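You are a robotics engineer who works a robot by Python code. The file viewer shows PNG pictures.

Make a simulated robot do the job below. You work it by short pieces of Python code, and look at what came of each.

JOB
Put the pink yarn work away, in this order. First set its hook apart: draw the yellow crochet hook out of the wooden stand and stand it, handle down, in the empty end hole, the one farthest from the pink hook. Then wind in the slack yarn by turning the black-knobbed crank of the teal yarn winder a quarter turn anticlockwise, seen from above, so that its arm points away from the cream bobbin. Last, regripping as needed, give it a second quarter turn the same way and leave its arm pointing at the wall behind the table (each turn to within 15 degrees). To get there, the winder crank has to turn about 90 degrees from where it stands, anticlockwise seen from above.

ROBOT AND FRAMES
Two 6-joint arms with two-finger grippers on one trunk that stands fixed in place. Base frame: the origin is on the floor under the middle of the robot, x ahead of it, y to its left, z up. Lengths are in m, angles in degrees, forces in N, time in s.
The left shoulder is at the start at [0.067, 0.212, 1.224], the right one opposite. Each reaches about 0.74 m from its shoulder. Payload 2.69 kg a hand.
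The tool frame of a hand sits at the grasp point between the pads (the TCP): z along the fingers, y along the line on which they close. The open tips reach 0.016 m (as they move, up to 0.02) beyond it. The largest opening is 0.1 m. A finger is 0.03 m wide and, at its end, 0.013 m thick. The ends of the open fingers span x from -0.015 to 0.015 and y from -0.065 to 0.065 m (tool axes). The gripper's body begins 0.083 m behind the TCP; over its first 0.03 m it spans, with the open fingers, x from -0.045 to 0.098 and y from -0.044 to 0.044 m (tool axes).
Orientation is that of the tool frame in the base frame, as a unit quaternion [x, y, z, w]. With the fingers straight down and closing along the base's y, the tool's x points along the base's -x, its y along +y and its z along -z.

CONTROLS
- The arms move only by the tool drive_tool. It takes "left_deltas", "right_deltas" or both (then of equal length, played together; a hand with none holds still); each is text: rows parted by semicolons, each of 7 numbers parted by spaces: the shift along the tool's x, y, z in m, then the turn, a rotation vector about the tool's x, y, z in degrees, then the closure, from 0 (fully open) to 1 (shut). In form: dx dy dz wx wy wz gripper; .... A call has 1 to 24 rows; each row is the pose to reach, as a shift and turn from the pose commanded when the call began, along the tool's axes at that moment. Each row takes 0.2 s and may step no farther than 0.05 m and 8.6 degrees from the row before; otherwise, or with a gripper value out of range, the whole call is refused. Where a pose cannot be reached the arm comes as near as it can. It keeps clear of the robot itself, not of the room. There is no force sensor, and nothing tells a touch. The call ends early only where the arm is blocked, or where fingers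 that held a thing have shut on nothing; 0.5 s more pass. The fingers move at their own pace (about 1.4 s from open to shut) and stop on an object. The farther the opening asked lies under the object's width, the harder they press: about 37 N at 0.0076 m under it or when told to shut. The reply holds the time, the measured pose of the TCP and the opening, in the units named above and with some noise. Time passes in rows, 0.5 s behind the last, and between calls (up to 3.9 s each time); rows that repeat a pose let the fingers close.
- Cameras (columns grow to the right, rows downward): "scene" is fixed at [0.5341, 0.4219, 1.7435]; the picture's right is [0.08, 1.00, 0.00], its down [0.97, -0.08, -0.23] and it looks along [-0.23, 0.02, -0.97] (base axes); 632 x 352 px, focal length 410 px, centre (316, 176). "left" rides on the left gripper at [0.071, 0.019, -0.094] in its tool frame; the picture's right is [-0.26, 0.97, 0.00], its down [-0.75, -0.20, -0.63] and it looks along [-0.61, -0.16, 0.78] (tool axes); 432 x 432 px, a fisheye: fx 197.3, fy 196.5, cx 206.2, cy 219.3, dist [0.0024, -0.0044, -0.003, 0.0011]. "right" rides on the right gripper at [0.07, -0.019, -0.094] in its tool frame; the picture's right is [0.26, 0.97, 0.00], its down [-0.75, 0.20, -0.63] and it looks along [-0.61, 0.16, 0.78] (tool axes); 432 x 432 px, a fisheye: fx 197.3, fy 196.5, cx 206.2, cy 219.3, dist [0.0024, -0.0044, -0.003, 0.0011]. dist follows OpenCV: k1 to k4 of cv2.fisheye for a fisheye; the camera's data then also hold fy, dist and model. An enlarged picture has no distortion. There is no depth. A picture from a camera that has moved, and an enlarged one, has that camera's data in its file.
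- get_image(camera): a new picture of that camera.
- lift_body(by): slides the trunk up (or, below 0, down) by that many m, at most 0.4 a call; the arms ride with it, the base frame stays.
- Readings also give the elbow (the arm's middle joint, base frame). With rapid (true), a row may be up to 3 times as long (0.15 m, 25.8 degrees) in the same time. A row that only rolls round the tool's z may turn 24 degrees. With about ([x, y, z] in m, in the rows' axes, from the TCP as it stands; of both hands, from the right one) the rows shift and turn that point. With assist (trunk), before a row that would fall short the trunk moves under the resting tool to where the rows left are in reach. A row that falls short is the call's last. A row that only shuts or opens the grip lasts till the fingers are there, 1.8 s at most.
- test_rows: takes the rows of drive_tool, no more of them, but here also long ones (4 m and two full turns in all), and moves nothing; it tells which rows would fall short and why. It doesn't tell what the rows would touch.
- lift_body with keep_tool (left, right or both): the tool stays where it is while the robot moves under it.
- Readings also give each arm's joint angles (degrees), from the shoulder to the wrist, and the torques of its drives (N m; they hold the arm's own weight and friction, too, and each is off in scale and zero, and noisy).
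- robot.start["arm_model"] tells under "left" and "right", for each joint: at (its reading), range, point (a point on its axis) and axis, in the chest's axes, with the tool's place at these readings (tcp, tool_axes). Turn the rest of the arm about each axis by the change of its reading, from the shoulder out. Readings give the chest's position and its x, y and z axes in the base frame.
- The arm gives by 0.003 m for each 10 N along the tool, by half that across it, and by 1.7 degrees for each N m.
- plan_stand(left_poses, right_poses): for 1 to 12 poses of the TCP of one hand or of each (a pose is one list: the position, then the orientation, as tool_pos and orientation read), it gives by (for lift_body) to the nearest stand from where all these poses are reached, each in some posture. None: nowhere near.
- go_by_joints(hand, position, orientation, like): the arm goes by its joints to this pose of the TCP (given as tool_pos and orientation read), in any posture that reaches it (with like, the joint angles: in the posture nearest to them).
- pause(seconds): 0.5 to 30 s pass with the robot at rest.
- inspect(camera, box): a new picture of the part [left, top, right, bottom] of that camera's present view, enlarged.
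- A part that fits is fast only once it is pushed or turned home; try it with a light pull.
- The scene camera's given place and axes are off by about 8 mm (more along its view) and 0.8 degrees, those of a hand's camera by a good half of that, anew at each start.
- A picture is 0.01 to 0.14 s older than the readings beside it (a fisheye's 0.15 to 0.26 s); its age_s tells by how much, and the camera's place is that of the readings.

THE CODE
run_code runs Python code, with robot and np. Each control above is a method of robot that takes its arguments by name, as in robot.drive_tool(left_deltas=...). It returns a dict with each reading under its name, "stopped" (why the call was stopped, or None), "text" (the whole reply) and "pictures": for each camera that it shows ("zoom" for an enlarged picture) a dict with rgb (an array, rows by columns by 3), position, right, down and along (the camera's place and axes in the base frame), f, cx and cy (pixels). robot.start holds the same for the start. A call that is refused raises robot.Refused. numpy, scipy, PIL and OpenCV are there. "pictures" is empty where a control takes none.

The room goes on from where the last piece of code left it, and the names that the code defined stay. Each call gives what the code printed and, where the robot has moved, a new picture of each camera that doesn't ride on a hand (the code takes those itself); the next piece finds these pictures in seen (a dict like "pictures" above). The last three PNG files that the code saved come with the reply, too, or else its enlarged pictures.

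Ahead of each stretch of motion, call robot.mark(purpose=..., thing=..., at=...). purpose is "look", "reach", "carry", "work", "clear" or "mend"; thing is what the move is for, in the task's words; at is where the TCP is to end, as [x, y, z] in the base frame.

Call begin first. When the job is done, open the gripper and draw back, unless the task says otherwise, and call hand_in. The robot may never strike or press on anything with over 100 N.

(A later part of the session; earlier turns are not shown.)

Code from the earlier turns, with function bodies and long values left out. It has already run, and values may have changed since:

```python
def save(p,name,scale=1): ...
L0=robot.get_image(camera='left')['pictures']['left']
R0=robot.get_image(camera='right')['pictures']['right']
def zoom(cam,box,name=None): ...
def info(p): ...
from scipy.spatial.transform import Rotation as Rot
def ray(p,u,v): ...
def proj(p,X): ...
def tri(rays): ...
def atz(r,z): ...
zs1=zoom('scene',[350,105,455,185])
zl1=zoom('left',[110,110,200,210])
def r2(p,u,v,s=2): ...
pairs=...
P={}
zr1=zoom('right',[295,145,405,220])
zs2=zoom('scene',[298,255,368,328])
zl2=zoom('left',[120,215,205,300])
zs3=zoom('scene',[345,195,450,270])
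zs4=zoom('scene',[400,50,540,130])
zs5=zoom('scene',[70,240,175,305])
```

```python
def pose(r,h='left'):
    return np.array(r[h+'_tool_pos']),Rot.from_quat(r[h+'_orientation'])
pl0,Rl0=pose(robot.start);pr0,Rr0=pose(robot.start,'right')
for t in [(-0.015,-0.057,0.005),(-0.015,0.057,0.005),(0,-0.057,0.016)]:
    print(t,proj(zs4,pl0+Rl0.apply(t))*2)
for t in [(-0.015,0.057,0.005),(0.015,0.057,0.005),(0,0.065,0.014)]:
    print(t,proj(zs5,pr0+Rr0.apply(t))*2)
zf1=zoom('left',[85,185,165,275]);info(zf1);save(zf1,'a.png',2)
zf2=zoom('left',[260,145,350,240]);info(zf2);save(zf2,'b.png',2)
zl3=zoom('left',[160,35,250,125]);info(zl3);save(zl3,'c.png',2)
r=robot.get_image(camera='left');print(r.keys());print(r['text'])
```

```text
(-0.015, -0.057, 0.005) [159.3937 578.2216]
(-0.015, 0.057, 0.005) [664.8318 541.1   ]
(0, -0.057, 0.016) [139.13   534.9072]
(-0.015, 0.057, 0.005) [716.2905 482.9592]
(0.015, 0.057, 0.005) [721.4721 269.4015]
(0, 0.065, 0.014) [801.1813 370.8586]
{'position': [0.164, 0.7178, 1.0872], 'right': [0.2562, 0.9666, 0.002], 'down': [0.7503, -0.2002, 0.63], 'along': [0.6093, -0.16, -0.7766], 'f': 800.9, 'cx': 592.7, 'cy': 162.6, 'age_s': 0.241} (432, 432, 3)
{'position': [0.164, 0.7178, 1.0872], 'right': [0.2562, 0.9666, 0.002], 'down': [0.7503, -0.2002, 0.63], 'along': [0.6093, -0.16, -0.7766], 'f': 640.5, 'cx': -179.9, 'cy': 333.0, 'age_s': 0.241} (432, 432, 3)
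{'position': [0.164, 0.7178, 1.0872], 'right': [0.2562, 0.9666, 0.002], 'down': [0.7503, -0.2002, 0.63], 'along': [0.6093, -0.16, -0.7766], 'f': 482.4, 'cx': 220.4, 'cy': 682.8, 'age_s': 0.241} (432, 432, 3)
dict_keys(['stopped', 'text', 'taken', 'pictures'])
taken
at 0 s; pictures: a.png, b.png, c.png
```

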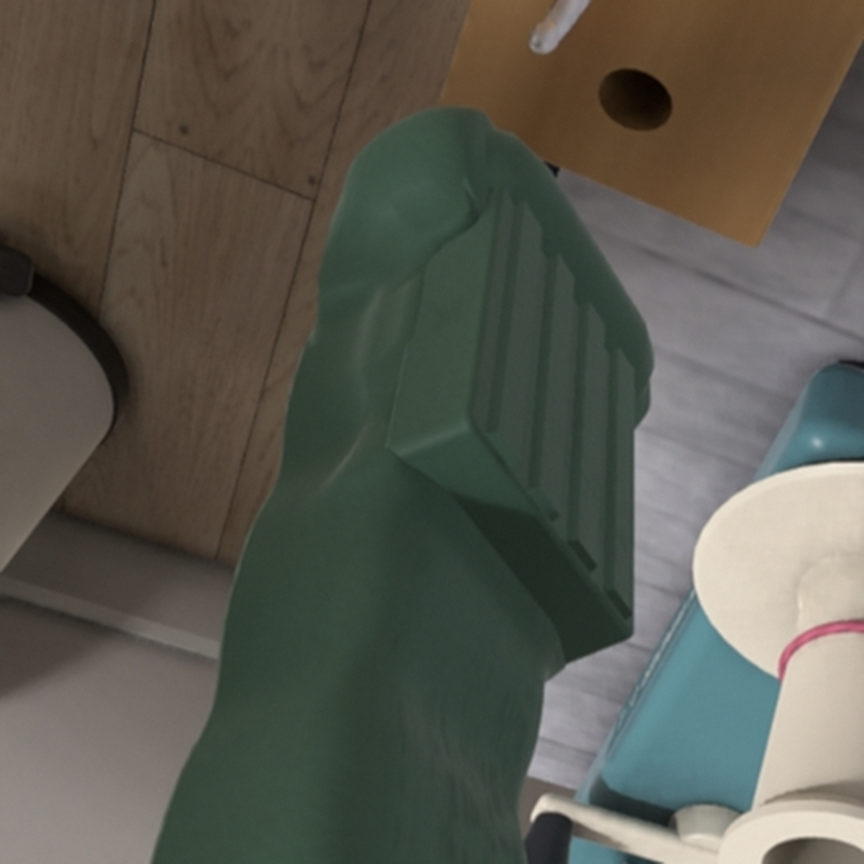

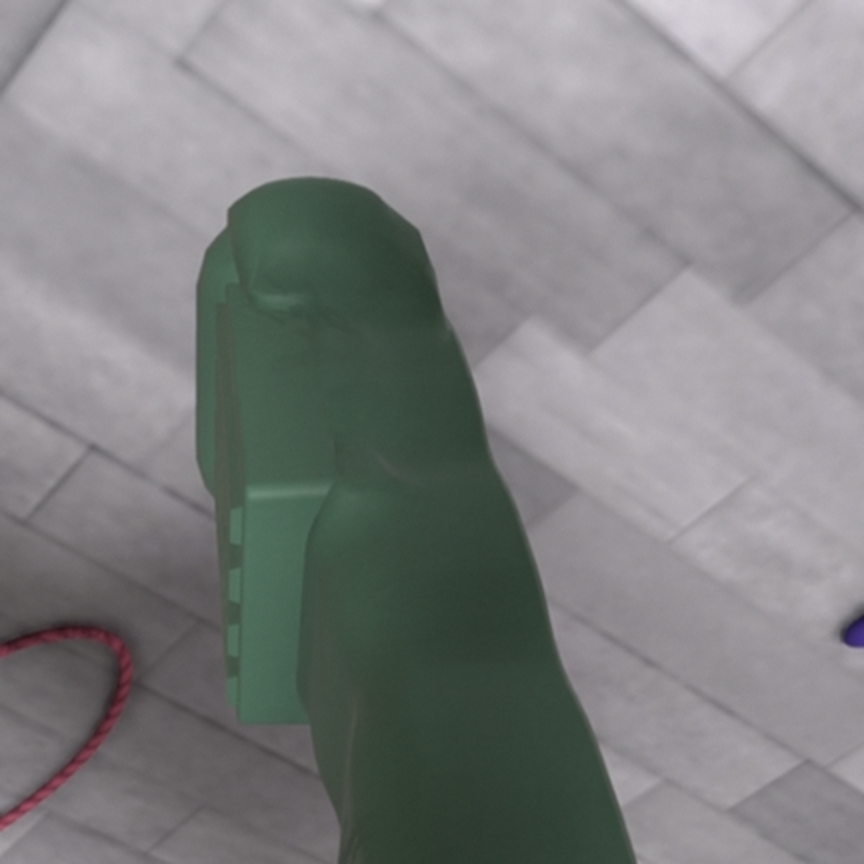

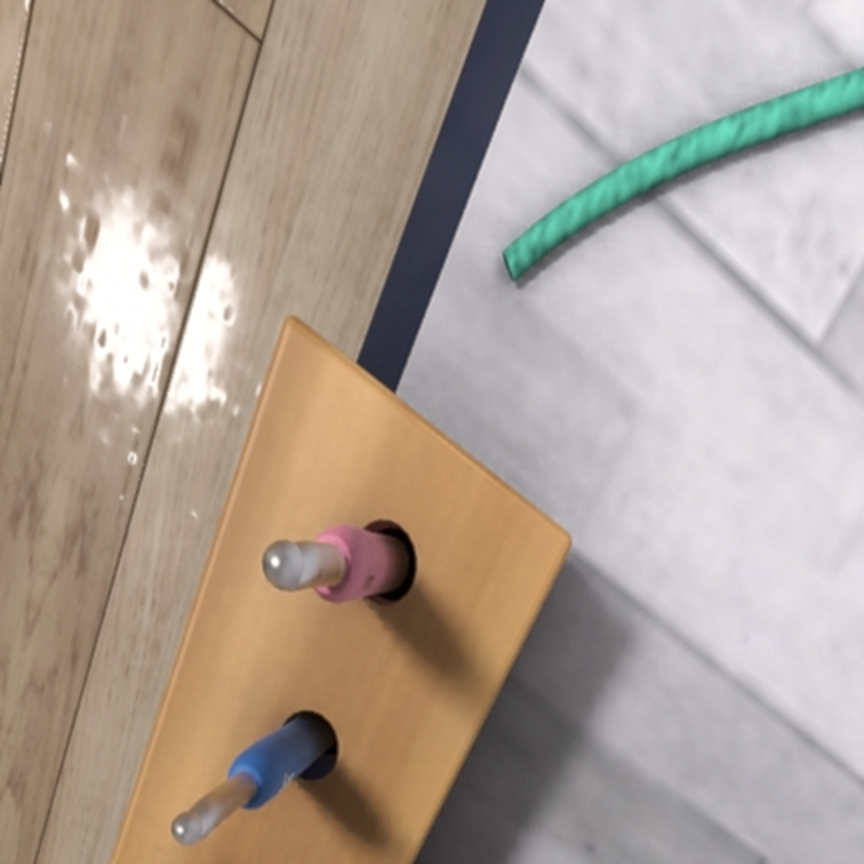

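```python
from scipy.optimize import least_squares
def camR(p):
    A=np.array([p['right'],p['down'],p['along']]).T
    U,_,Vt=np.linalg.svd(A);return U@Vt
def dirc(p,u,v):
    if p.get('model')=='fisheye':
        o,d=ray(p,u,v);return camR(p).T@d
    d=np.array([(u-p['cx'])/p['f'],(v-p['cy'])/p['f'],1]);return d/np.linalg.norm(d)
OBS=[]  # (name,cam,frame,pos,R,dir,sigma_rad)
def ob(name,cam,frame,p,u,v,s=2,sig=1.0):
    OBS.append((name,cam,frame,np.array(p['position']),camR(p),dirc(p,(u+0.5)/s,(v+0.5)/s),np.hypot(sig/p['f'],0.0004)))
# nominal mounts
MNT={}
for h,p,(pp,RR) in [('left',L0,(pl0,Rl0)),('right',R0,(pr0,Rr0))]:
    MNT[h]=(RR.inv().apply(p['position']-pp),RR.as_matrix().T@camR(p));print(MNT[h])
for k,(a,b) in pairs.items():
    if k=='c':continue
    sg=0.7 if k in('h6','h5') else 1.5
    ob(k,'scene',0,zs1,*a,sig=sg);ob(k,'left',0,zl1,*b,sig=sg)
ob('h6','right',0,zr1,814,121.5)
ob('b1','scene',0,zs2,500.5,465);ob('b1','left',0,zl2,273,660);ob('b1','right',0,zr1,95.5,562)
ob('b2','scene',0,zs2,572.5,530);ob('b2','left',0,zl2,342,680);ob('b2','right',0,zr1,99.5,584.5)
ob('bob','scene',0,zs3,456.5,441);ob('bob','left',0,zl2,474.5,637.5);ob('bob','right',0,zr1,551.5,514)
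ob('ring','scene',0,zs3,650,187,sig=2);ob('ring','left',0,zl2,674,204,sig=2);ob('ring','right',0,zr1,653,393,sig=1.5)
ob('tc','scene',0,zs2,128,212);ob('tc','right',0,zr1,11,417)
ob('knob','scene',0,zs2,497,217);ob('knob','right',0,zr1,198,520,sig=2)
ob('hub','scene',0,zs2,653.5,355);ob('hub','right',0,zr1,165,549,sig=2);ob('hub','left',0,zl2,351,622,sig=4)
ob('sc1','scene',0,zs4,200,424,sig=1.5);ob('sc1','left',0,zl3,290,316,sig=1.5)
ob('sc2','scene',0,zs4,392,569,sig=1.5);ob('sc2','left',0,zl3,571,537,sig=1.5)
ob('ptip','scene',0,zs4,293,403,sig=2);ob('ptip','left',0,zl3,285,565,sig=2)
ob('h6','left',0,zf1,635.5,99.5)
# tool-fixed observations: (key,signs,hand,cam,pic,u,v,toolpose)
TOB=[]
def tob(key,sx,sy,cam,p,u,v,tp,sig=2,s=2):
    TOB.append((key,sx,sy,cam,np.array(p['position']),camR(p),dirc(p,(u+0.5)/s,(v+0.5)/s),tp,sig/p['f']))
tob('pad',1,-1,'left',zf1,472,420,(pl0,Rl0),3);tob('pad',-1,-1,'left',zf1,633,636,(pl0,Rl0),3)
tob('pad',1,1,'left',zf2,247,490,(pl0,Rl0),3);tob('pad',-1,1,'left',zf2,240,723,(pl0,Rl0),3)
tob('ear',-1,-1,'scene',zs4,217,613,(pl0,Rl0),4);tob('ear',-1,1,'scene',zs4,722,578,(pl0,Rl0),4)
tob('ear',1,1,'scene',zs5,866,253,(pr0,Rr0),4);tob('ear',-1,1,'scene',zs5,856,477,(pr0,Rr0),4)
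TPR={'pad':(np.array([0.011,0.045,-0.018]),np.array([0.002,0.01,0.01])),'ear':(np.array([0.015,0.056,0.008]),np.array([0.0005,0.002,0.002]))}
CAMS=['scene','left','right']
def solve(extra=None,verbose=True):
    names=sorted({o[0] for o in OBS}); names=[n for n in names if len({(o[1],o[2]) if o[1]!='scene' else 's' for o in OBS if o[0]==n})>1]
    frames=sorted({(o[1],o[2]) for o in OBS if o[1]!='scene'},key=str)
    X0=[tri([(o[3],o[4]@o[5]) for o in OBS if o[0]==n])[0] for n in names]
    tk=list(TPR)
    x0=np.concatenate([np.zeros(18),np.zeros(6*len(frames)),np.concatenate([TPR[k][0] for k in tk]),np.ravel(X0)])
    def unpack(x):
        D={c:x[6*i:6*i+6] for i,c in enumerate(CAMS)};i=18
        F={f:x[i+6*j:i+6*j+6] for j,f in enumerate(frames)};i+=6*len(frames)
        T={k:x[i+3*j:i+3*j+3] for j,k in enumerate(tk)};i+=3*len(tk)
        X={k:x[i+3*j:i+3*j+3] for j,k in enumerate(names)}
        return D,F,T,X
    def res(x,lab=False):
        D,F,T,X=unpack(x);r=[];L=[]
        DR={c:Rot.from_rotvec(D[c][3:]).as_matrix() for c in CAMS}
        FR={f:Rot.from_rotvec(F[f][3:]).as_matrix() for f in frames}
        for n,c,f,pos,R,d,sg in OBS:
            if n not in X: continue
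            p2=pos+R@D[c][:3];R2=R@DR[c]
            if c!='scene': p2=p2+F[(c,f)][:3];R2=FR[(c,f)]@R2
            e=R2.T@(X[n]-p2);e/=np.linalg.norm(e);r.append((e-d)/sg);L.append((n,c,f))
        for k,sx,sy,c,pos,R,d,tp,sg in TOB:
            Xw=tp[0]+tp[1].apply(T[k]*[sx,sy,1])
            e=(R@DR[c]).T@(Xw-pos-R@D[c][:3]);e/=np.linalg.norm(e);r.append((e-d)/sg);L.append((k,c,sx,sy))
        if lab: return [(l,round(float(np.linalg.norm(a)),1)) for l,a in zip(L,r)]
        r.append(D['scene']/np.array([.008,.008,.012,.01,.01,.01]))
        for c in('left','right'): r.append(D[c]/np.array([.0035,.0035,.005,.006,.006,.006]))
        for f in frames: r.append(F[f]/np.array([.0004]*3+[.0015]*3))
        for k in tk: r.append((T[k]-TPR[k][0])/TPR[k][1])
        if extra: r.append(np.array(extra(X,T)))
        return np.concatenate(r)
    s=least_squares(res,x0,x_scale=0.001,loss='soft_l1',f_scale=2.0)
    C=np.linalg.pinv(s.jac.T@s.jac);sd=np.sqrt(np.diag(C))
    D,F,T,X=unpack(s.x);sD,_,sT,sX=unpack(sd)
    if verbose:
        for c in CAMS: print(c,D[c][:3]*1000,np.degrees(D[c][3:]),'sd',np.round(sD[c][:3]*1000,1),np.round(np.degrees(sD[c][3:]),2))
        for k in T: print(k,T[k],np.round(sT[k]*1000,1))
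        for k in X: print(k,X[k],np.round(sX[k]*1000,1))
        print('big',[a for a in res(s.x,True) if a[1]>1.5],'cost',s.cost)
    return D,F,T,X
def extra(X,T):
    return [(X[k][2]-X['h6'][2])/0.0003 for k in('h5','h4','h3','h2')]+[(X[k][2]-X['h6'][2])/0.001 for k in('sc1','sc2')]+[(X['b1'][2]-X['b2'][2])/0.0003]
D,F,T,X=solve(extra)
```

```text
(array([ 0.0694,  0.0185, -0.0949]), array([[-0.2543, -0.7533, -0.6066],
       [ 0.9671, -0.1974, -0.1603],
       [ 0.001 , -0.6274,  0.7787]]))
(array([ 0.0705, -0.0183, -0.0929]), array([[ 0.2574, -0.7504, -0.6088],
       [ 0.9663,  0.2006,  0.1613],
       [ 0.0011, -0.6298,  0.7768]]))
scene [ -6.4068  -0.538  -11.0423] [ 0.2522 -0.7049 -0.3598] sd [4.9 4.2 2.8] [0.31 0.31 0.15]
left [-0.8049  1.4424  6.0073] [-0.1507 -0.0802  0.1971] sd [0.6 2.6 2.5] [0.28 0.24 0.19]
right [ 2.2467 -1.679  -4.5961] [ 0.1345  0.3358 -0.0914] sd [2.9 2.8 3.8] [0.29 0.32 0.25]
pad [ 0.0108  0.0443 -0.0168] [0.4 1.4 3.9]
ear [0.0152 0.057  0.0081] [0.5 1.1 1.9]
b1 [0.5967 0.4088 0.7823] [1.8 1.5 4.4]
b2 [0.6125 0.4245 0.7823] [1.9 1.5 4.4]
bob [0.4752 0.5447 0.8702] [1.3 1.1 3.5]
h2 [0.1915 0.6769 0.799 ] [2.1 1.2 3.5]
h3 [0.2201 0.6483 0.799 ] [2.  1.1 3.5]
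h4 [0.2487 0.6198 0.799 ] [1.9 1.1 3.5]
h5 [0.2772 0.5915 0.799 ] [1.8 1.  3.5]
h6 [0.3057 0.563  0.799 ] [1.7 1.1 3.5]
hub [0.5741 0.4464 0.7877] [1.8 1.5 5. ]
knob [0.5398 0.4121 0.8258] [1.5 1.3 5.8]
ptip [0.1611 0.6943 0.8969] [2.2 1.1 4.1]
ring [0.4132 0.6068 0.8144] [1.7 1.3 3.7]
rsh [0.2189 0.6408 0.8557] [1.9 1.  3.5]
rtip [0.2179 0.6374 0.8985] [1.8 0.9 3.2]
sc1 [0.1217 0.6982 0.7989] [2.5 1.3 3.7]
sc2 [0.1697 0.7467 0.7988] [2.3 1.5 3.7]
tc [0.5325 0.3199 0.7395] [1.9 1.7 5.5]
ysh [0.2472 0.6125 0.8548] [1.8 1.  3.4]
ytip [0.2464 0.6091 0.8988] [1.7 1.  3.2]
big [] cost 6.544520025479561
at 0 s; pictures: none, as the robot has not moved
```

```python
AM=robot.start['arm_model']['left']
def fk(q,chest=np.array([-0.002,0.0002,1.2227]),allp=False):
    R=np.eye(3);t=np.zeros(3);pts=[]
    for i in range(7):
        p=np.array(AM['point'][i]);pts.append(R@p+t+chest)
        a=np.array(AM['axis'][i])
        if np.linalg.norm(a)<.5: continue
        Ri=Rot.from_rotvec(a/np.linalg.norm(a)*np.radians(q[i]-AM['at'][i])).as_matrix()
        t=R@(p-Ri@p)+t;R=R@Ri
    P=R@np.array(AM['tcp'])+t+chest;RR=R@np.array(AM['tool_axes']).T
    return (P,RR,pts) if allp else (P,RR)
IDX=[0,1,3,4,5,6];RG=np.array(AM['range'])[IDX]
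def ik(P,R,q0,dz=0):
    ch=np.array([-0.002,0.0002,1.2227+dz])
    def f(x):
        q=np.zeros(7);q[IDX]=x;p,r=fk(q,ch)
        return np.concatenate([(p-P)*1000,np.degrees(Rot.from_matrix(r@R.as_matrix().T).as_rotvec())*3])
    s=least_squares(f,np.clip(np.array(q0)[IDX],RG[:,0]+.01,RG[:,1]-.01),bounds=(RG[:,0],RG[:,1]))
    q=np.zeros(7);q[IDX]=s.x;return q,np.linalg.norm(s.fun)
RD=Rot.from_quat([0,1,0,0])
def down(yaw): return Rot.from_euler('z',yaw,degrees=True)*RD
q0=np.array(robot.start['left_joint angles'])
hub=X['hub'];rad=np.linalg.norm((X['knob']-hub)[:2]);print(rad,np.degrees(np.arctan2(*(X['knob']-hub)[1::-1])),np.degrees(np.arctan2(*(X['bob']-hub)[1::-1])))
for dz in [0,-0.05,-0.1,-0.15,-0.2]:
    print('dz',dz);q=q0
    for P_,y in [(pl0,0),([.2487,.6198,.935],-13),([.2487,.6198,.84],-13),([.3057,.563,.92],-13),([.3057,.563,.84],-13)]+[([hub[0]+rad*np.cos(np.radians(a)),hub[1]+rad*np.sin(np.radians(a)),.825],a+45) for a in(-135,-90,-45,0,45)]:
        q,e=ik(np.array(P_),down(y),q,dz);print(np.round(P_,3),y,np.round(q),round(e,1))
```

```text
0.04856339424122978 -134.95600393275527 135.19427006548995
dz 0
[0.234 0.699 0.992] 0 [ -6.  89.   0.  59.  93. -85. -33.] 0.0
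[0.249 0.62  0.935] -13 [-27.  94.   0.  89.  97. -64. -23.] 0.0
[0.249 0.62  0.84 ] -13 [-12.  68.   0.  78.  72. -75. -28.] 0.0
[0.306 0.563 0.92 ] -13 [-10.  78.   0.  97.  78. -82.  -9.] 0.0
[0.306 0.563 0.84 ] -13 [ -4.  61.   0.  86.  61. -84. -18.] 0.0
[0.54  0.412 0.825] -90 [  56.   26.    0.   17.   23.  -75. -103.] 4.0
[0.574 0.398 0.825] -45 [ 57.  24.   0.  16.  21. -71. -56.] 20.8
[0.608 0.412 0.825] 0 [ 57.  24.   0.  16.  20. -66. -11.] 44.8
[0.623 0.446 0.825] 45 [ 56.  26.   0.  16.  21. -63.  32.] 62.2
[0.608 0.481 0.825] 90 [ 55.  30.   0.  17.  23. -62.  74.] 63.3
dz -0.05
[0.234 0.699 0.992] 0 [ -8.  97.   0.  58. 100. -87. -34.] 0.0
[0.249 0.62  0.935] -13 [-50. 120.   0.  83. 135. -49. -40.] 4.4
[0.249 0.62  0.84 ] -13 [-19.  80.   0.  85.  83. -72. -24.] 0.0
[0.306 0.563 0.92 ] -13 [-15.  93.   0. 100.  91. -75.  -8.] 0.0
[0.306 0.563 0.84 ] -13 [ -7.  71.   0.  94.  71. -84. -12.] 0.0
[0.54  0.412 0.825] -90 [ 50.  29.   0.  41.  24. -93. -98.] 0.0
[0.574 0.398 0.825] -45 [ 62.  26.   0.  17.  21. -79. -56.] 9.6
[0.608 0.412 0.825] 0 [ 62.  26.   0.  17.  20. -74. -11.] 33.6
[0.623 0.446 0.825] 45 [ 61.  29.   0.  17.  21. -70.  31.] 50.8
[0.608 0.481 0.825] 90 [ 59.  32.   0.  17.  23. -70.  73.] 52.0
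dz -0.1
[0.234 0.699 0.992] 0 [ -4. 101.   0.  55. 102. -93. -36.] 0.0
[0.249 0.62  0.935] -13 [-40. 119.   0.  76. 133. -65. -41.] 17.9
[0.249 0.62  0.84 ] -13 [-29.  96.   0.  89.  99. -63. -23.] 0.0
[0.306 0.563 0.92 ] -13 [-30. 117.   0.  97. 116. -59. -16.] 2.8
[0.306 0.563 0.84 ] -13 [-12.  84.   0.  98.  83. -80.  -8.] 0.0
[0.54  0.412 0.825] -90 [  49.   31.    0.   52.   27. -104.  -95.] 0.0
[0.574 0.398 0.825] -45 [ 67.  28.   0.  17.  21. -87. -57.] 1.6
[0.608 0.412 0.825] 0 [ 67.  28.   0.  17.  20. -81. -12.] 25.6
[0.623 0.446 0.825] 45 [ 66.  31.   0.  17.  21. -77.  31.] 42.8
[0.608 0.481 0.825] 90 [ 64.  34.   0.  17.  22. -77.  73.] 44.0
dz -0.15
[0.234 0.699 0.992] 0 [  16.   99.    0.   48.   87. -108.  -39.] 0.0
[0.249 0.62  0.935] -13 [-30. 118.   0.  70. 130. -79. -41.] 25.1
[0.249 0.62  0.84 ] -13 [-49. 120.   0.  82. 135. -51. -40.] 6.1
[0.306 0.563 0.92 ] -13 [-20. 117.   0.  92. 118. -73. -18.] 11.6
[0.306 0.563 0.84 ] -13 [-19. 101.   0. 100.  99. -70.  -9.] 0.0
[0.54  0.412 0.825] -90 [  52.   34.    0.   58.   29. -113.  -92.] 0.0
[0.574 0.398 0.825] -45 [  64.   30.    0.   33.   23. -101.  -53.] 0.0
[0.608 0.412 0.825] 0 [ 72.  30.   0.  17.  20. -87. -12.] 20.7
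[0.623 0.446 0.825] 45 [ 71.  32.   0.  17.  21. -83.  31.] 37.8
[0.608 0.481 0.825] 90 [ 69.  36.   0.  17.  22. -83.  72.] 39.1
dz -0.2
[0.234 0.699 0.992] 0 [  28.  100.    0.   47.   79. -115.  -40.] 8.3
[0.249 0.62  0.935] -13 [-18. 117.   0.  66. 124. -92. -40.] 26.2
[0.249 0.62  0.84 ] -13 [-39. 119.   0.  75. 133. -66. -41.] 18.8
[0.306 0.563 0.92 ] -13 [-10. 117.   0.  88. 118. -85. -18.] 14.4
[0.306 0.563 0.84 ] -13 [-26. 117.   0.  95. 118. -65. -17.] 7.1
[0.54  0.412 0.825] -90 [-56. 147.   0.  85.   7.  30.  42.] 86.0
[0.574 0.398 0.825] -45 [-54. 147.   0.  88.  14.  26.  81.] 112.1
[0.608 0.412 0.825] 0 [-55. 147.   0.  86.  20.  25. 120.] 134.2
[0.623 0.446 0.825] 45 [-59. 147.   0.  80.  23.  27. 162.] 139.9
[0.608 0.481 0.825] 90 [-61. 147.   0.  87.  51.  18. 172.] 135.4
at 0 s; pictures: none, as the robot has not moved
```

```python
def crankpose(a,tilt,phi,z=0.82,hub=hub,rad=rad):
    P_=np.array([hub[0]+rad*np.cos(np.radians(a)),hub[1]+rad*np.sin(np.radians(a)),z])
    R_=Rot.from_euler('z',a+phi,degrees=True)*Rot.from_euler('y',-tilt,degrees=True)*RD
    return P_,R_
print(crankpose(0,20,0)[1].as_matrix())
out=[]
for dz in [-0.06,-0.1,-0.14,-0.18]:
  for tilt in [10,14,18,22]:
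    for phi in [-20,-10,0,10,20,30,40]:
        q=np.array([55,30,0,45,25,-95,-135+phi.__float__()]);es=[];qs=[]
        for a in(-135,-90,-45,0,45):
            q[3]=max(q[3],30)
            q,e=ik(*crankpose(a,tilt,phi),q,dz);es.append(e);qs.append(q.copy())
        qs=np.array(qs)
        out.append((round(max(es),1),dz,tilt,phi,np.round(qs[:,3]),np.round(qs[:,5])))
out.sort(key=lambda t:t[0])
for o in out[:20]:print(o)
```

```text
[[-0.9397  0.      0.342 ]
 [ 0.      1.      0.    ]
 [-0.342   0.     -0.9397]]
(np.float64(8.4), -0.18, 14, 0, array([19., 20., 20., 18., 16.]), array([-107., -100.,  -89.,  -80.,  -79.]))
(np.float64(9.3), -0.18, 18, 20, array([21., 37., 46., 34., 14.]), array([-107., -103.,  -94.,  -85.,  -78.]))
(np.float64(10.5), -0.18, 22, 30, array([22., 51., 59., 46., 12.]), array([-108., -103.,  -93.,  -87.,  -77.]))
(np.float64(10.9), -0.18, 14, 10, array([20., 20., 20., 17., 15.]), array([-107.,  -99.,  -88.,  -80.,  -79.]))
(np.float64(11.3), -0.14, 14, 0, array([19., 20., 20., 18., 16.]), array([-102.,  -95.,  -84.,  -75.,  -74.]))
(np.float64(12.0), -0.18, 14, -10, array([19., 20., 20., 19., 16.]), array([-107., -101.,  -90.,  -81.,  -79.]))
(np.float64(12.1), -0.14, 18, 20, array([21., 21., 40., 25., 14.]), array([-103.,  -93.,  -88.,  -76.,  -73.]))
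(np.float64(13.4), -0.18, 18, 10, array([20., 21., 35., 33., 14.]), array([-108.,  -99.,  -92.,  -84.,  -77.]))
(np.float64(13.5), -0.14, 22, 30, array([22., 46., 55., 41., 12.]), array([-103.,  -97.,  -88.,  -80.,  -72.]))
(np.float64(13.5), -0.18, 18, 30, array([21., 50., 52., 32., 13.]), array([-107., -104.,  -95.,  -84.,  -78.]))
(np.float64(13.9), -0.14, 14, 10, array([20., 20., 19., 17., 15.]), array([-102.,  -94.,  -83.,  -75.,  -74.]))
(np.float64(14.3), -0.18, 14, 20, array([20., 38., 34., 17., 15.]), array([-106., -104.,  -93.,  -79.,  -79.]))
(np.float64(14.7), -0.14, 14, -10, array([19., 20., 20., 19., 16.]), array([-102.,  -96.,  -85.,  -76.,  -74.]))
(np.float64(16.1), -0.14, 18, 10, array([20., 21., 20., 20., 14.]), array([-103.,  -94.,  -82.,  -74.,  -72.]))
(np.float64(16.3), -0.1, 14, 0, array([19., 20., 20., 18., 16.]), array([-97., -90., -78., -70., -68.]))
(np.float64(16.4), -0.18, 22, 20, array([21., 34., 53., 48., 13.]), array([-109., -102.,  -93.,  -87.,  -76.]))
(np.float64(16.4), -0.18, 22, 40, array([22., 61., 63., 41., 12.]), array([-106., -102.,  -94.,  -86.,  -78.]))
(np.float64(16.5), -0.18, 18, 0, array([20., 21., 21., 26., 15.]), array([-109., -100.,  -88.,  -82.,  -77.]))
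(np.float64(16.7), -0.1, 18, 20, array([21., 21., 27., 17., 14.]), array([-97., -88., -78., -66., -67.]))
(np.float64(16.7), -0.14, 18, 30, array([21., 45., 47., 21., 13.]), array([-102.,  -98.,  -89.,  -74.,  -74.]))
at 0 s; pictures: none, as the robot has not moved
```

```python
from scipy.spatial.transform import Slerp
CMD={'p':np.array([0.2345,0.6990,0.9930]),'R':Rot.from_matrix(np.array(AM['tool_axes']).T),'g':0.0}
LOG=[]
def rows_for(poses):
    s=[]
    for p,R,g in poses:
        d=CMD['R'].inv().apply(np.array(p)-CMD['p']);w=np.degrees((CMD['R'].inv()*R).as_rotvec())
        s.append(' '.join(f'{v:.5f}' for v in [*d,*w,g]))
    return '; '.join(s)
def drive(poses,**kw):
    r=robot.drive_tool(left_deltas=rows_for(poses),**kw)
    CMD['p'],CMD['R'],CMD['g']=np.array(poses[-1][0],float),poses[-1][1],poses[-1][2]
    p,R=pose(r);LOG.append(r)
    print('stopped',r['stopped'],'| t',r['clock'],'pos',p,'err mm',np.round((p-CMD['p'])*1000,1),'rot err',np.round(np.degrees((R*CMD['R'].inv()).as_rotvec()),2),'w',r['left_width'])
    print('  q',r['left_joint angles'],'tq',r['left_joint torques'],'chest',r['chest position'])
    return r
def ease(t): return t*t*(3-2*t)
def line(p1,R1,g1,n,p0=None,R0=None,g0=None):
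    p0=CMD['p'] if p0 is None else np.array(p0);R0=CMD['R'] if R0 is None else R0;g0=CMD['g'] if g0 is None else g0
    sl=Slerp([0,1],Rot.concatenate([R0,R1]))
    return [(p0+(np.array(p1)-p0)*ease(i/n),sl(ease(i/n)),g0+(g1-g0)*i/n) for i in range(1,n+1)]
tgt=np.array([0.2490,0.6190,0.935])
path=line(tgt,down(-13),0.55,6)
print(robot.test_rows(left_deltas=rows_for(path))['text'])
robot.mark(purpose='reach',thing='yellow crochet hook',at=[0.249,0.6195,0.838])
r1=drive(path)
L1=robot.get_image(camera='left')['pictures']['left'];info(L1);save(L1,'l.png',2)
print(r1['text'])
```

```text
every row is in reach
stopped None | t 1.8 pos [0.2481 0.6185 0.9349] err mm [-0.9 -0.5 -0.1] rot err [ 0.09 -0.24  0.14] w 0.045
  q [-30.1, 96.0, 0.0, 89.8, 98.6, -61.2, -22.7] tq [3.14, 10.13, -0.23, -1.3, -0.8, -0.11, 0.02] chest [-0.002, 0.0002, 1.2227]
{'position': [0.1837, 0.6525, 1.0283], 'right': [0.4655, 0.885, 0.003], 'down': [0.6855, -0.3628, 0.6313], 'along': [0.5598, -0.2918, -0.7756], 'f': 197.3, 'cx': 206.2, 'cy': 219.3, 'fy': 196.5, 'dist': [0.0024, -0.0044, -0.003, 0.0011], 'model': 'fisheye', 'age_s': 0.244} (432, 432, 3)
clock: 1.8
left_tool_pos: [0.2481, 0.6185, 0.9349]
left_orientation: [0.112, 0.994, 0.001, 0.002]
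left_width: 0.045
left_joint angles: [-30.1, 96.0, 0.0, 89.8, 98.6, -61.2, -22.7]
left_joint torques: [3.14, 10.13, -0.23, -1.3, -0.8, -0.11, 0.02]
left_elbow: [0.0571, 0.4987, 1.2514]
right_tool_pos: [0.5131, 0.0759, 1.091]
right_orientation: [0.0, 1.0, 0.0, -0.001]
right_width: 0.0998
right_joint angles: [87.3, -7.7, 0.0, 35.8, -163.9, 115.1, -147.3]
right_joint torques: [12.79, 6.11, -0.78, 4.83, 0.76, -0.09, -0.03]
right_elbow: [0.3524, -0.0877, 1.2191]
left joints allow a turn about the tool's z of: [150.0, -190.0]
trunk travel left (down, up): [-0.781, 0.159]
chest position: [-0.002, 0.0002, 1.2227]
chest axes: [[1.0, 0.0, -0.0001], [0.0, 1.0, -0.0003], [0.0001, 0.0003, 1.0]]
at 2 s; pictures: scene, l.png
```

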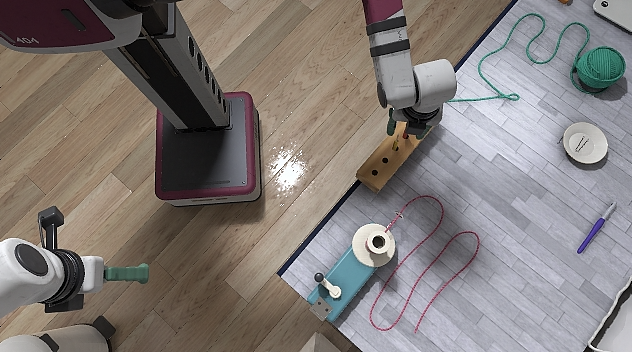

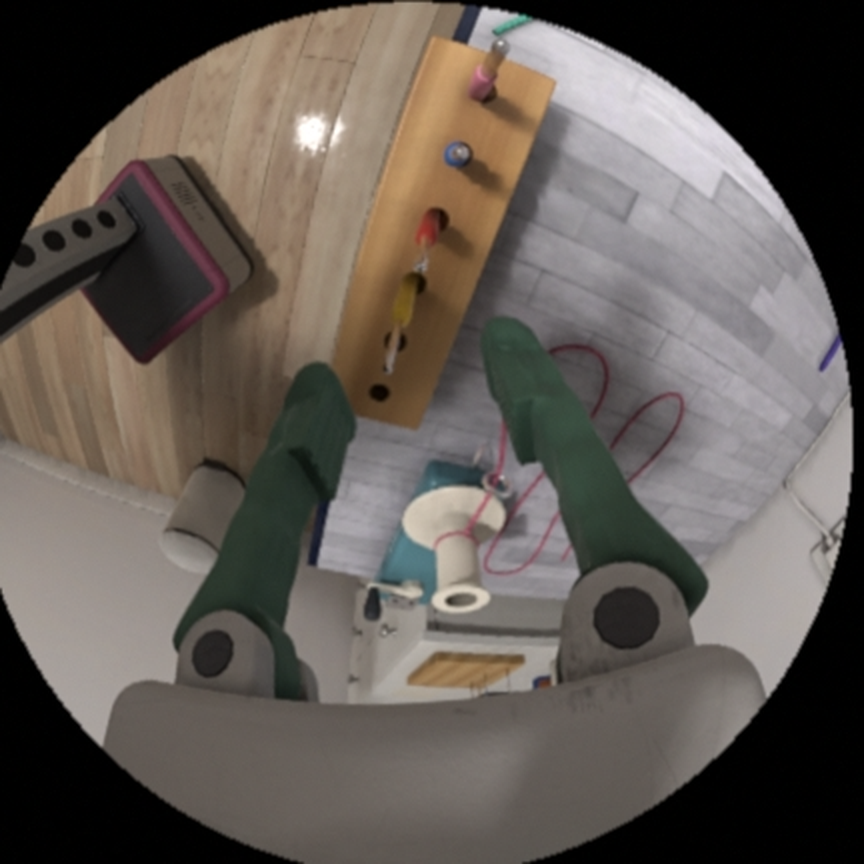

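```python
z1a=zoom('left',[155,125,240,215]);info(z1a);save(z1a,'a.png',2)
z1b=zoom('left',[175,255,255,320]);info(z1b);save(z1b,'b.png',2)
z1c=zoom('left',[135,145,285,260]);info(z1c);save(z1c,'c.png',2)
```

```text
{'position': [0.1837, 0.6525, 1.0283], 'right': [0.4655, 0.885, 0.003], 'down': [0.6855, -0.3628, 0.6313], 'along': [0.5598, -0.2918, -0.7756], 'f': 843.3, 'cx': 258.2, 'cy': 450.2, 'age_s': 0.244} (432, 432, 3)
{'position': [0.1837, 0.6525, 1.0283], 'right': [0.4655, 0.885, 0.003], 'down': [0.6855, -0.3628, 0.6313], 'along': [0.5598, -0.2918, -0.7756], 'f': 952.8, 'cx': 167.0, 'cy': -146.2, 'age_s': 0.244} (432, 432, 3)
{'position': [0.1837, 0.6525, 1.0283], 'right': [0.4655, 0.885, 0.003], 'down': [0.6855, -0.3628, 0.6313], 'along': [0.5598, -0.2918, -0.7756], 'f': 512.3, 'cx': 203.6, 'cy': 266.8, 'age_s': 0.244} (432, 432, 3)
at 2 s; pictures: a.png, b.png, c.png
```

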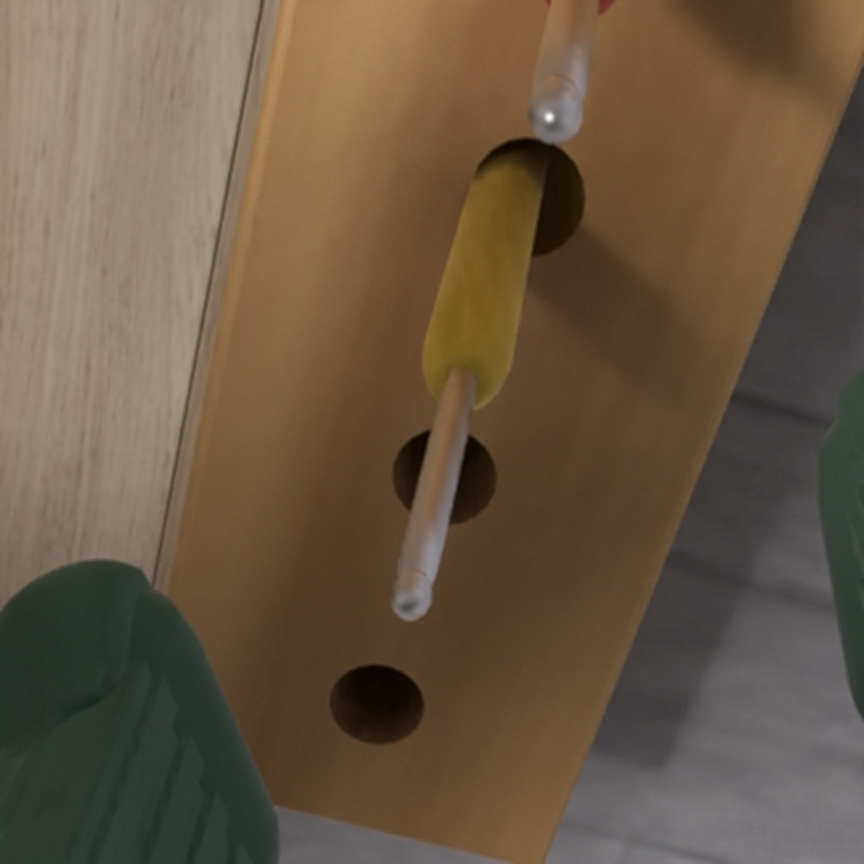

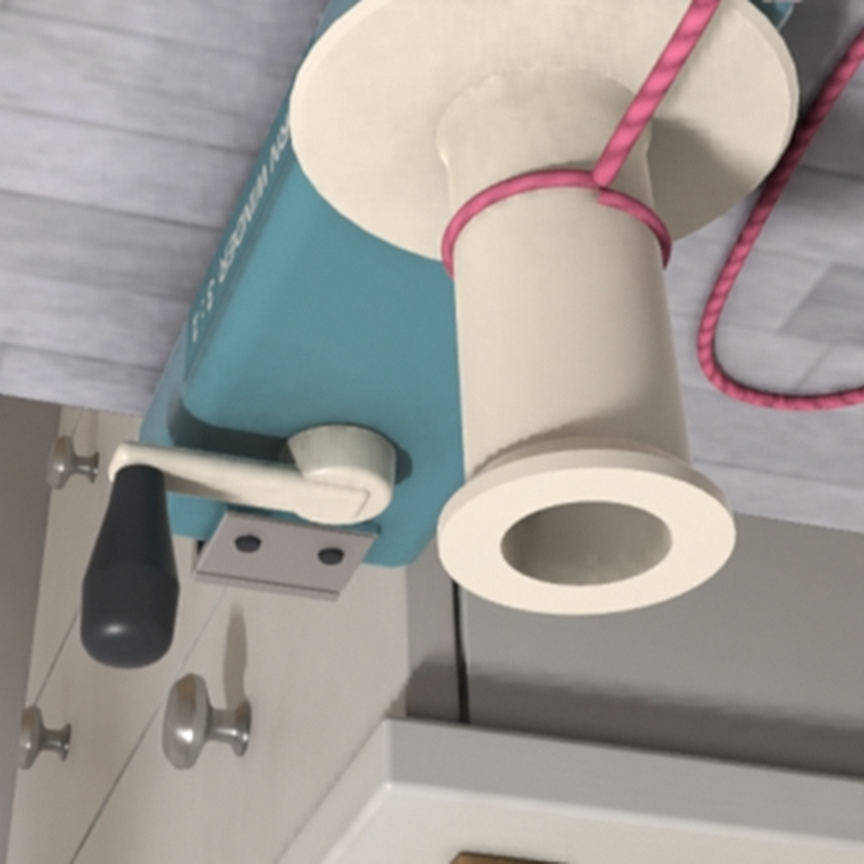

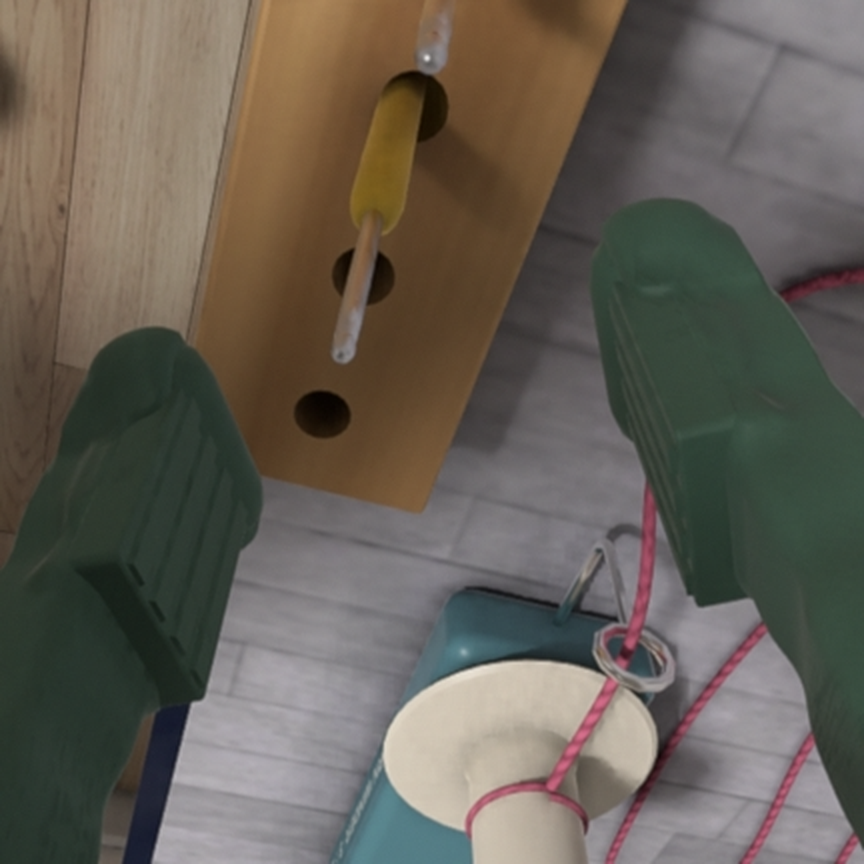

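```python
ob('h6','left',1,z1a,377.5,704);ob('h5','left',1,z1a,444.5,476);ob('h4','left',1,z1a,528,197.5,sig=1.5)
ob('ytip','left',1,z1a,411,602,sig=2);ob('ysh','left',1,z1a,463,380,sig=2);ob('rtip','left',1,z1a,555,117,sig=2)
ob('b1','left',1,z1b,248,543.5);ob('b2','left',1,z1b,330,555.5);ob('bob','left',1,z1b,586.5,542)
ob('hub','left',1,z1b,342,493,sig=2);ob('knob','left',1,z1b,128,620,sig=3)
ob('ring','left',1,z1c,635,658,sig=2)
ob('sc1','left',1,L1,432,36,sig=0.8);ob('sc2','left',1,L1,556,80,sig=0.8)
pl1,Rl1=pose(r1)
READ=[(L0,pl0,Rl0),(L1,pl1,Rl1)]
def mount():
    ms=np.array([R.inv().apply(p['position']-pp) for p,pp,R in READ]);Rs=Rot.from_matrix([R.as_matrix().T@camR(p) for p,pp,R in READ])
    return ms,Rs
ms,Rs=mount();print(ms,np.degrees((Rs*Rs.mean().inv()).as_rotvec()));print(Rs.mean().as_matrix().T)
def toolpose(p):
    ms,Rs=mount();Rm=Rs.mean();m=(ms.sum(0)+6*np.array([0.0707,0.019,-0.094]))/(len(ms)+6)
    R=Rot.from_matrix(camR(p))*Rm.inv();return p['position']-R.apply(m),R
print(toolpose(L0)[0],toolpose(L1)[0])
tp1=toolpose(L1);tp0=toolpose(L0)
for i in range(6): TOB[i]=TOB[i][:7]+(tp0,)+TOB[i][8:]
TPR['pad1']=(np.array([0.011,0.024,-0.015]),np.array([0.002,0.003,0.01]))
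tob('pad1',1,-1,'left',z1c,119,560,tp1,2);tob('pad1',-1,-1,'left',z1c,203,697,tp1,2)
tob('pad1',1,1,'left',z1c,681,436,tp1,2);tob('pad1',-1,1,'left',z1c,698,605,tp1,2)
def extra(X,T):
    return [(X[k][2]-X['h6'][2])/0.0003 for k in('h5','h4','h3','h2')]+[(X[k][2]-X['h6'][2])/0.001 for k in('sc1','sc2')]+[(X['b1'][2]-X['b2'][2])/0.0003]+[(T[k][0]-T['pad'][0])/0.0001 for k in T if k.startswith('pad')]
D,F,T,X=solve(extra)
def cor(p,cam,frame=None):
    q=dict(p);R=camR(p);pos=p['position']+R@D[cam][:3];R2=R@Rot.from_rotvec(D[cam][3:]).as_matrix()
    if (cam,frame) in F: pos=pos+F[(cam,frame)][:3];R2=Rot.from_rotvec(F[(cam,frame)][3:]).as_matrix()@R2
    q['position']=pos;q['right'],q['down'],q['along']=R2.T;return q
def rr(p,u,v,s=2): return ray(p,(u+.5)/s,(v+.5)/s)
c=cor(z1a,'left',1)
print('hole dia',np.linalg.norm(atz(rr(c,330.5,703),X['h6'][2])-atz(rr(c,424.5,705),X['h6'][2])))
print('handle dia top',np.linalg.norm(atz(rr(c,424,345),.848)-atz(rr(c,513,364),.848)),'low',np.linalg.norm(atz(rr(c,470,186),.805)-atz(rr(c,541,203),.805)))
for k in('h4','ysh','ytip'): print(k,tp1[1].inv().apply(X[k]-tp1[0]))
```

```text
[[ 0.0694  0.0185 -0.0949]
 [ 0.07    0.019  -0.0936]] [[ 0.0049  0.0605 -0.0775]
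 [-0.0049 -0.0605  0.0775]]
[[-0.2556  0.9668  0.0006]
 [-0.7523 -0.1985 -0.6282]
 [-0.6072 -0.1611  0.7781]]
[0.2347 0.699  0.9933] [0.2486 0.6184 0.9345]
scene [ -6.8667   0.2106 -10.3876] [ 0.2842 -0.6941 -0.3304] sd [4.4 3.8 2.8] [0.27 0.28 0.14]
left [-0.8095  2.2954  6.1893] [-0.0848 -0.1428  0.214 ] sd [0.4 2.3 2.2] [0.23 0.2  0.16]
right [ 2.3664 -1.7157 -4.3125] [ 0.1361  0.3281 -0.0874] sd [2.8 2.7 3.8] [0.28 0.32 0.24]
pad [ 0.0106  0.0446 -0.0159] [0.3 1.1 3.4]
ear [0.0152 0.0569 0.0081] [0.4 1.1 1.9]
pad1 [ 0.0106  0.0268 -0.0152] [0.3 0.6 3.4]
b1 [0.5966 0.4083 0.7826] [1.6 1.3 3.8]
b2 [0.6123 0.4239 0.7826] [1.6 1.3 3.8]
bob [0.4753 0.5441 0.8702] [1.1 1.  3.1]
h2 [0.1918 0.6766 0.799 ] [1.6 1.  3.1]
h3 [0.2204 0.6479 0.799 ] [1.5 1.  3.1]
h4 [0.249  0.6195 0.799 ] [1.4 0.9 3.1]
h5 [0.2775 0.5911 0.7991] [1.3 0.9 3.1]
h6 [0.306  0.5626 0.799 ] [1.3 0.9 3.1]
hub [0.5742 0.4462 0.7892] [1.5 1.3 3.8]
knob [0.5398 0.4117 0.8264] [1.3 1.2 3.8]
ptip [0.1615 0.694  0.8967] [1.6 1.  3.8]
ring [0.4135 0.6063 0.8147] [1.4 1.1 3.3]
rsh [0.2193 0.6404 0.8557] [1.4 0.9 3.2]
rtip [0.2184 0.6369 0.8985] [1.4 0.7 2.9]
sc1 [0.1221 0.6976 0.7989] [1.8 1.1 3.2]
sc2 [0.1702 0.7464 0.7989] [1.7 1.3 3.2]
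tc [0.5325 0.3196 0.74  ] [1.6 1.6 5. ]
ysh [0.2473 0.6122 0.8546] [1.3 0.8 3.1]
ytip [0.2468 0.6086 0.8988] [1.3 0.8 2.9]
big [] cost 10.403525738921818
hole dia 0.014823287897806028
handle dia top 0.009727438910262811 low 0.009139543390033299
h4 [0.0005 0.0008 0.1355]
ysh [ 0.0002 -0.0065  0.0799]
ytip [-0.0003 -0.01    0.0357]
at 2 s; pictures: none, as the robot has not moved
```

```python
CMD['p']=np.array([0.2485,0.6185,0.9347])
G=np.array([0.2489,0.6193,0.845])
path=line(G,down(-13),0.65,6)+[(G,down(-13),1.0)]
robot.mark(purpose='reach',thing='yellow crochet hook',at=G.tolist())
r2_=drive(path)
L2=robot.get_image(camera='left')['pictures']['left'];save(L2,'l.png',2)
READ.append((L2,*pose(r2_)));print(toolpose(L2)[0])
z2a=zoom('left',[150,120,265,250]);info(z2a);save(z2a,'a.png',2)
z2s=zoom('scene',[350,110,455,185]);save(z2s,'b.png',2)
```

```text
stopped None | t 4.5 pos [0.2505 0.6195 0.8469] err mm [1.6 0.2 1.9] rot err [-0.13 -0.1   0.14] w 0.0099
  q [-12.7, 69.7, 0.0, 79.0, 72.8, -74.3, -27.5] tq [2.88, 11.78, -0.34, 1.3, -0.81, -0.08, 0.03] chest [-0.002, 0.0002, 1.2227]
[0.2529 0.6194 0.8459]
{'position': [0.1885, 0.6539, 0.9396], 'right': [0.4658, 0.8849, -0.003], 'down': [0.6871, -0.3595, 0.6314], 'along': [0.5576, -0.2961, -0.7755], 'f': 588.0, 'cx': 211.2, 'cy': 336.5, 'age_s': 0.231} (432, 432, 3)
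at 5 s; pictures: scene, l.png, a.png, b.png
```

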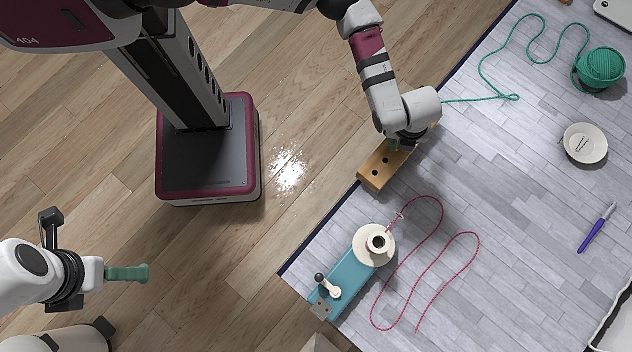

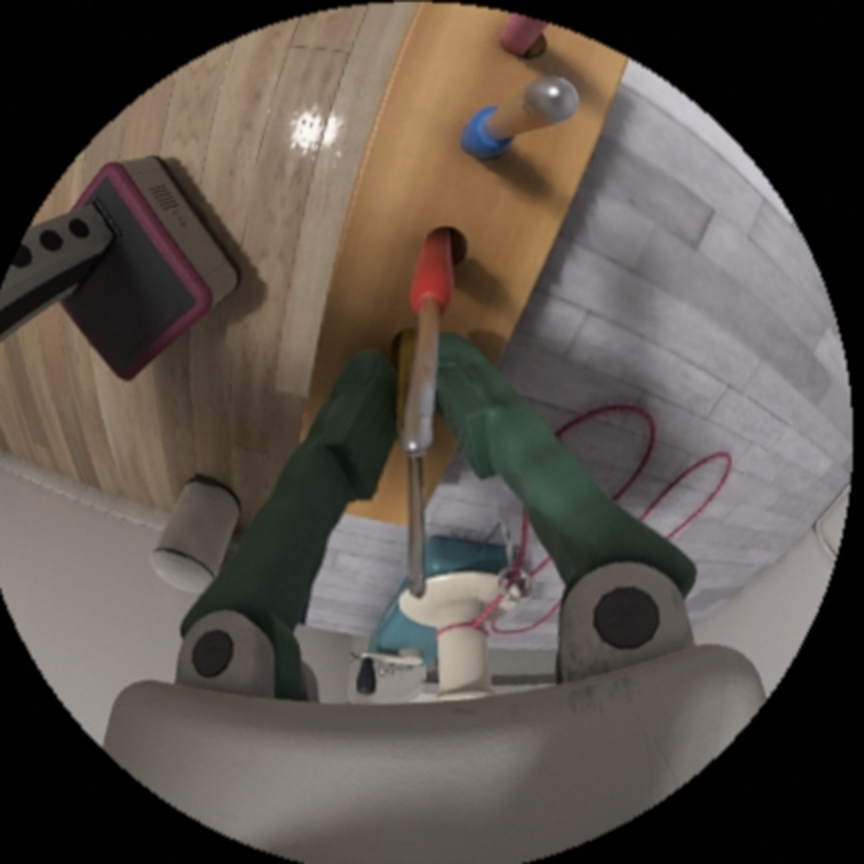

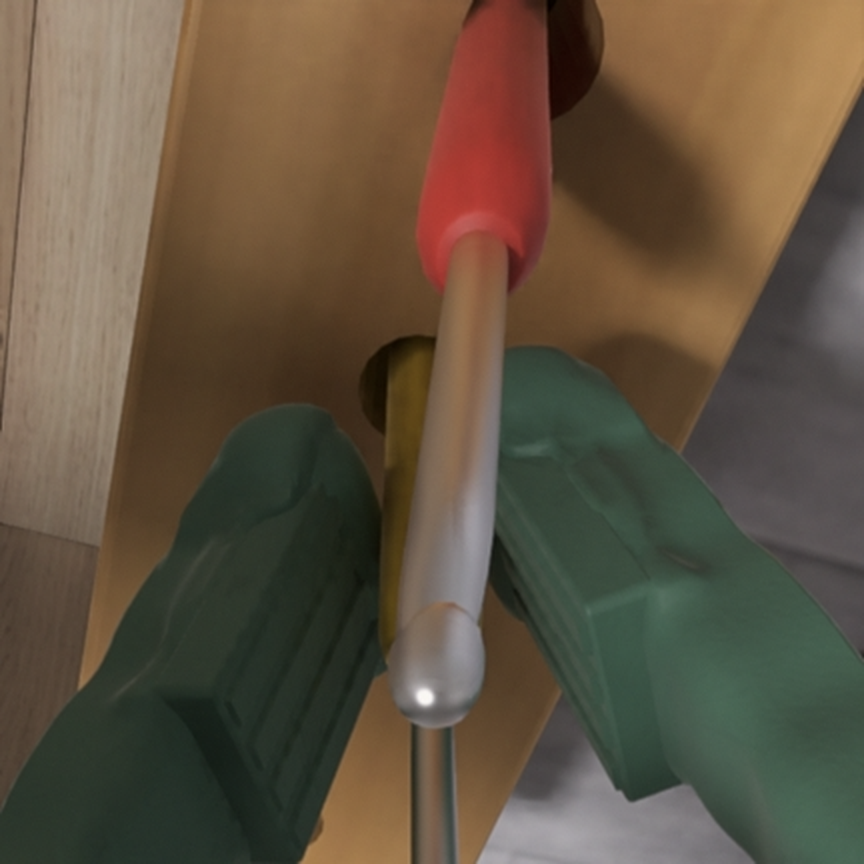

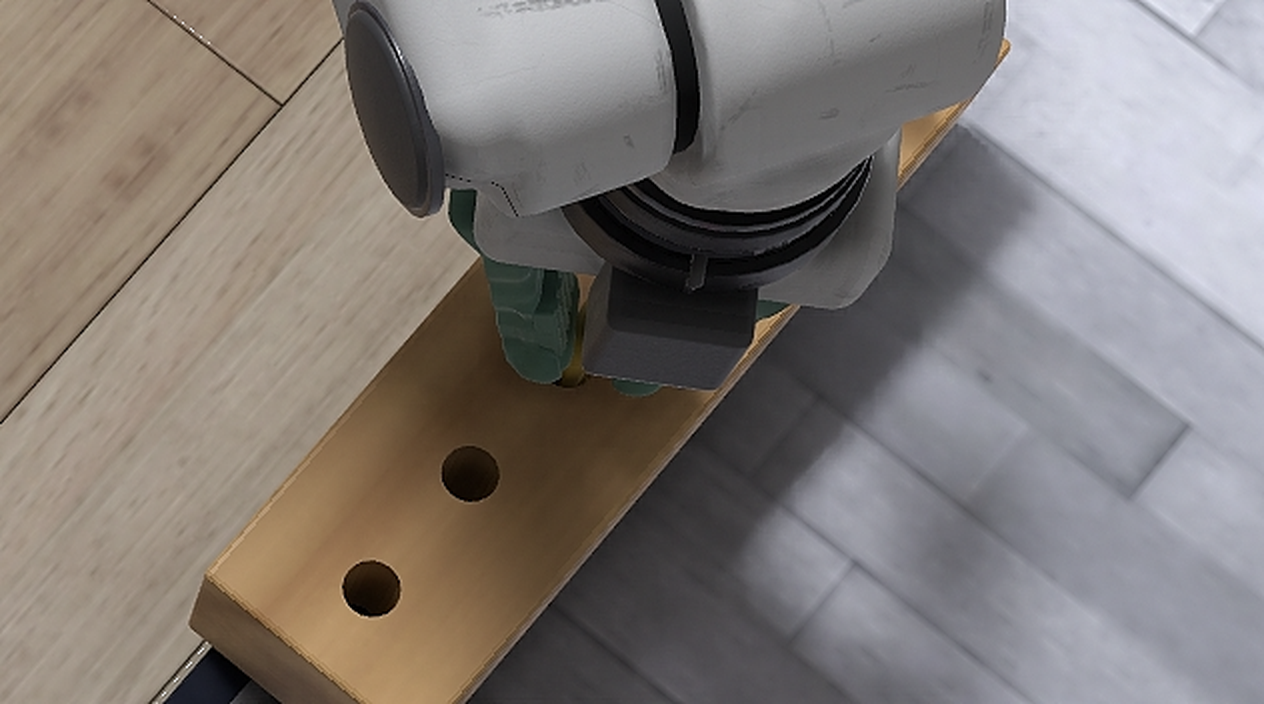

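```python
dxy=(X['h6']-X['h4'])*[1,1,0];print(dxy)
path=[]
for i in range(1,13):
    z=0.076*ease(min(i/8,1));s=ease(np.clip((i-6.5)/5.5,0,1))
    path.append((G+[0,0,z]+dxy*s,down(-13),1.0))
print(np.array([p[0]-G for p in path]))
t=robot.test_rows(left_deltas=rows_for(path))['text'];print(t)
if 'every row' in t:
    robot.mark(purpose='carry',thing='yellow crochet hook',at=(G+dxy).tolist())
    r3=drive(path)
    L3=robot.get_image(camera='left')['pictures']['left'];save(L3,'l.png',2)
    READ.append((L3,*pose(r3)));print(toolpose(L3)[0])
    z3a=zoom('left',[170,115,250,200]);info(z3a);save(z3a,'a.png',2)
    z3s=zoom('scene',[340,135,445,194]);save(z3s,'b.png',2)
```

```text
[ 0.0569 -0.0569 -0.    ]
[[ 0.      0.      0.0033]
 [ 0.      0.      0.0119]
 [ 0.      0.      0.024 ]
 [ 0.      0.      0.038 ]
 [ 0.      0.      0.052 ]
 [ 0.      0.      0.0641]
 [ 0.0013 -0.0013  0.0727]
 [ 0.0104 -0.0104  0.076 ]
 [ 0.0246 -0.0246  0.076 ]
 [ 0.0398 -0.0398  0.076 ]
 [ 0.052  -0.0519  0.076 ]
 [ 0.0569 -0.0569  0.076 ]]
every row is in reach
stopped None | t 7.4 pos [0.305  0.5629 0.9206] err mm [-0.8  0.5 -0.4] rot err [-0.13 -0.1   0.14] w 0.0099
  q [-10.6, 79.3, 0.0, 97.2, 78.5, -81.1, -8.8] tq [3.83, 10.48, 0.1, 0.79, -0.92, 0.0, -0.01] chest [-0.002, 0.0001, 1.2227]
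[0.3069 0.563  0.9223]
{'position': [0.2427, 0.5974, 1.0162], 'right': [0.4651, 0.8852, -0.0023], 'down': [0.6874, -0.3594, 0.6312], 'along': [0.5579, -0.2951, -0.7757], 'f': 864.5, 'cx': 196.6, 'cy': 517.1, 'age_s': 0.245} (432, 432, 3)
at 7 s; pictures: scene, l.png, a.png, b.png
```

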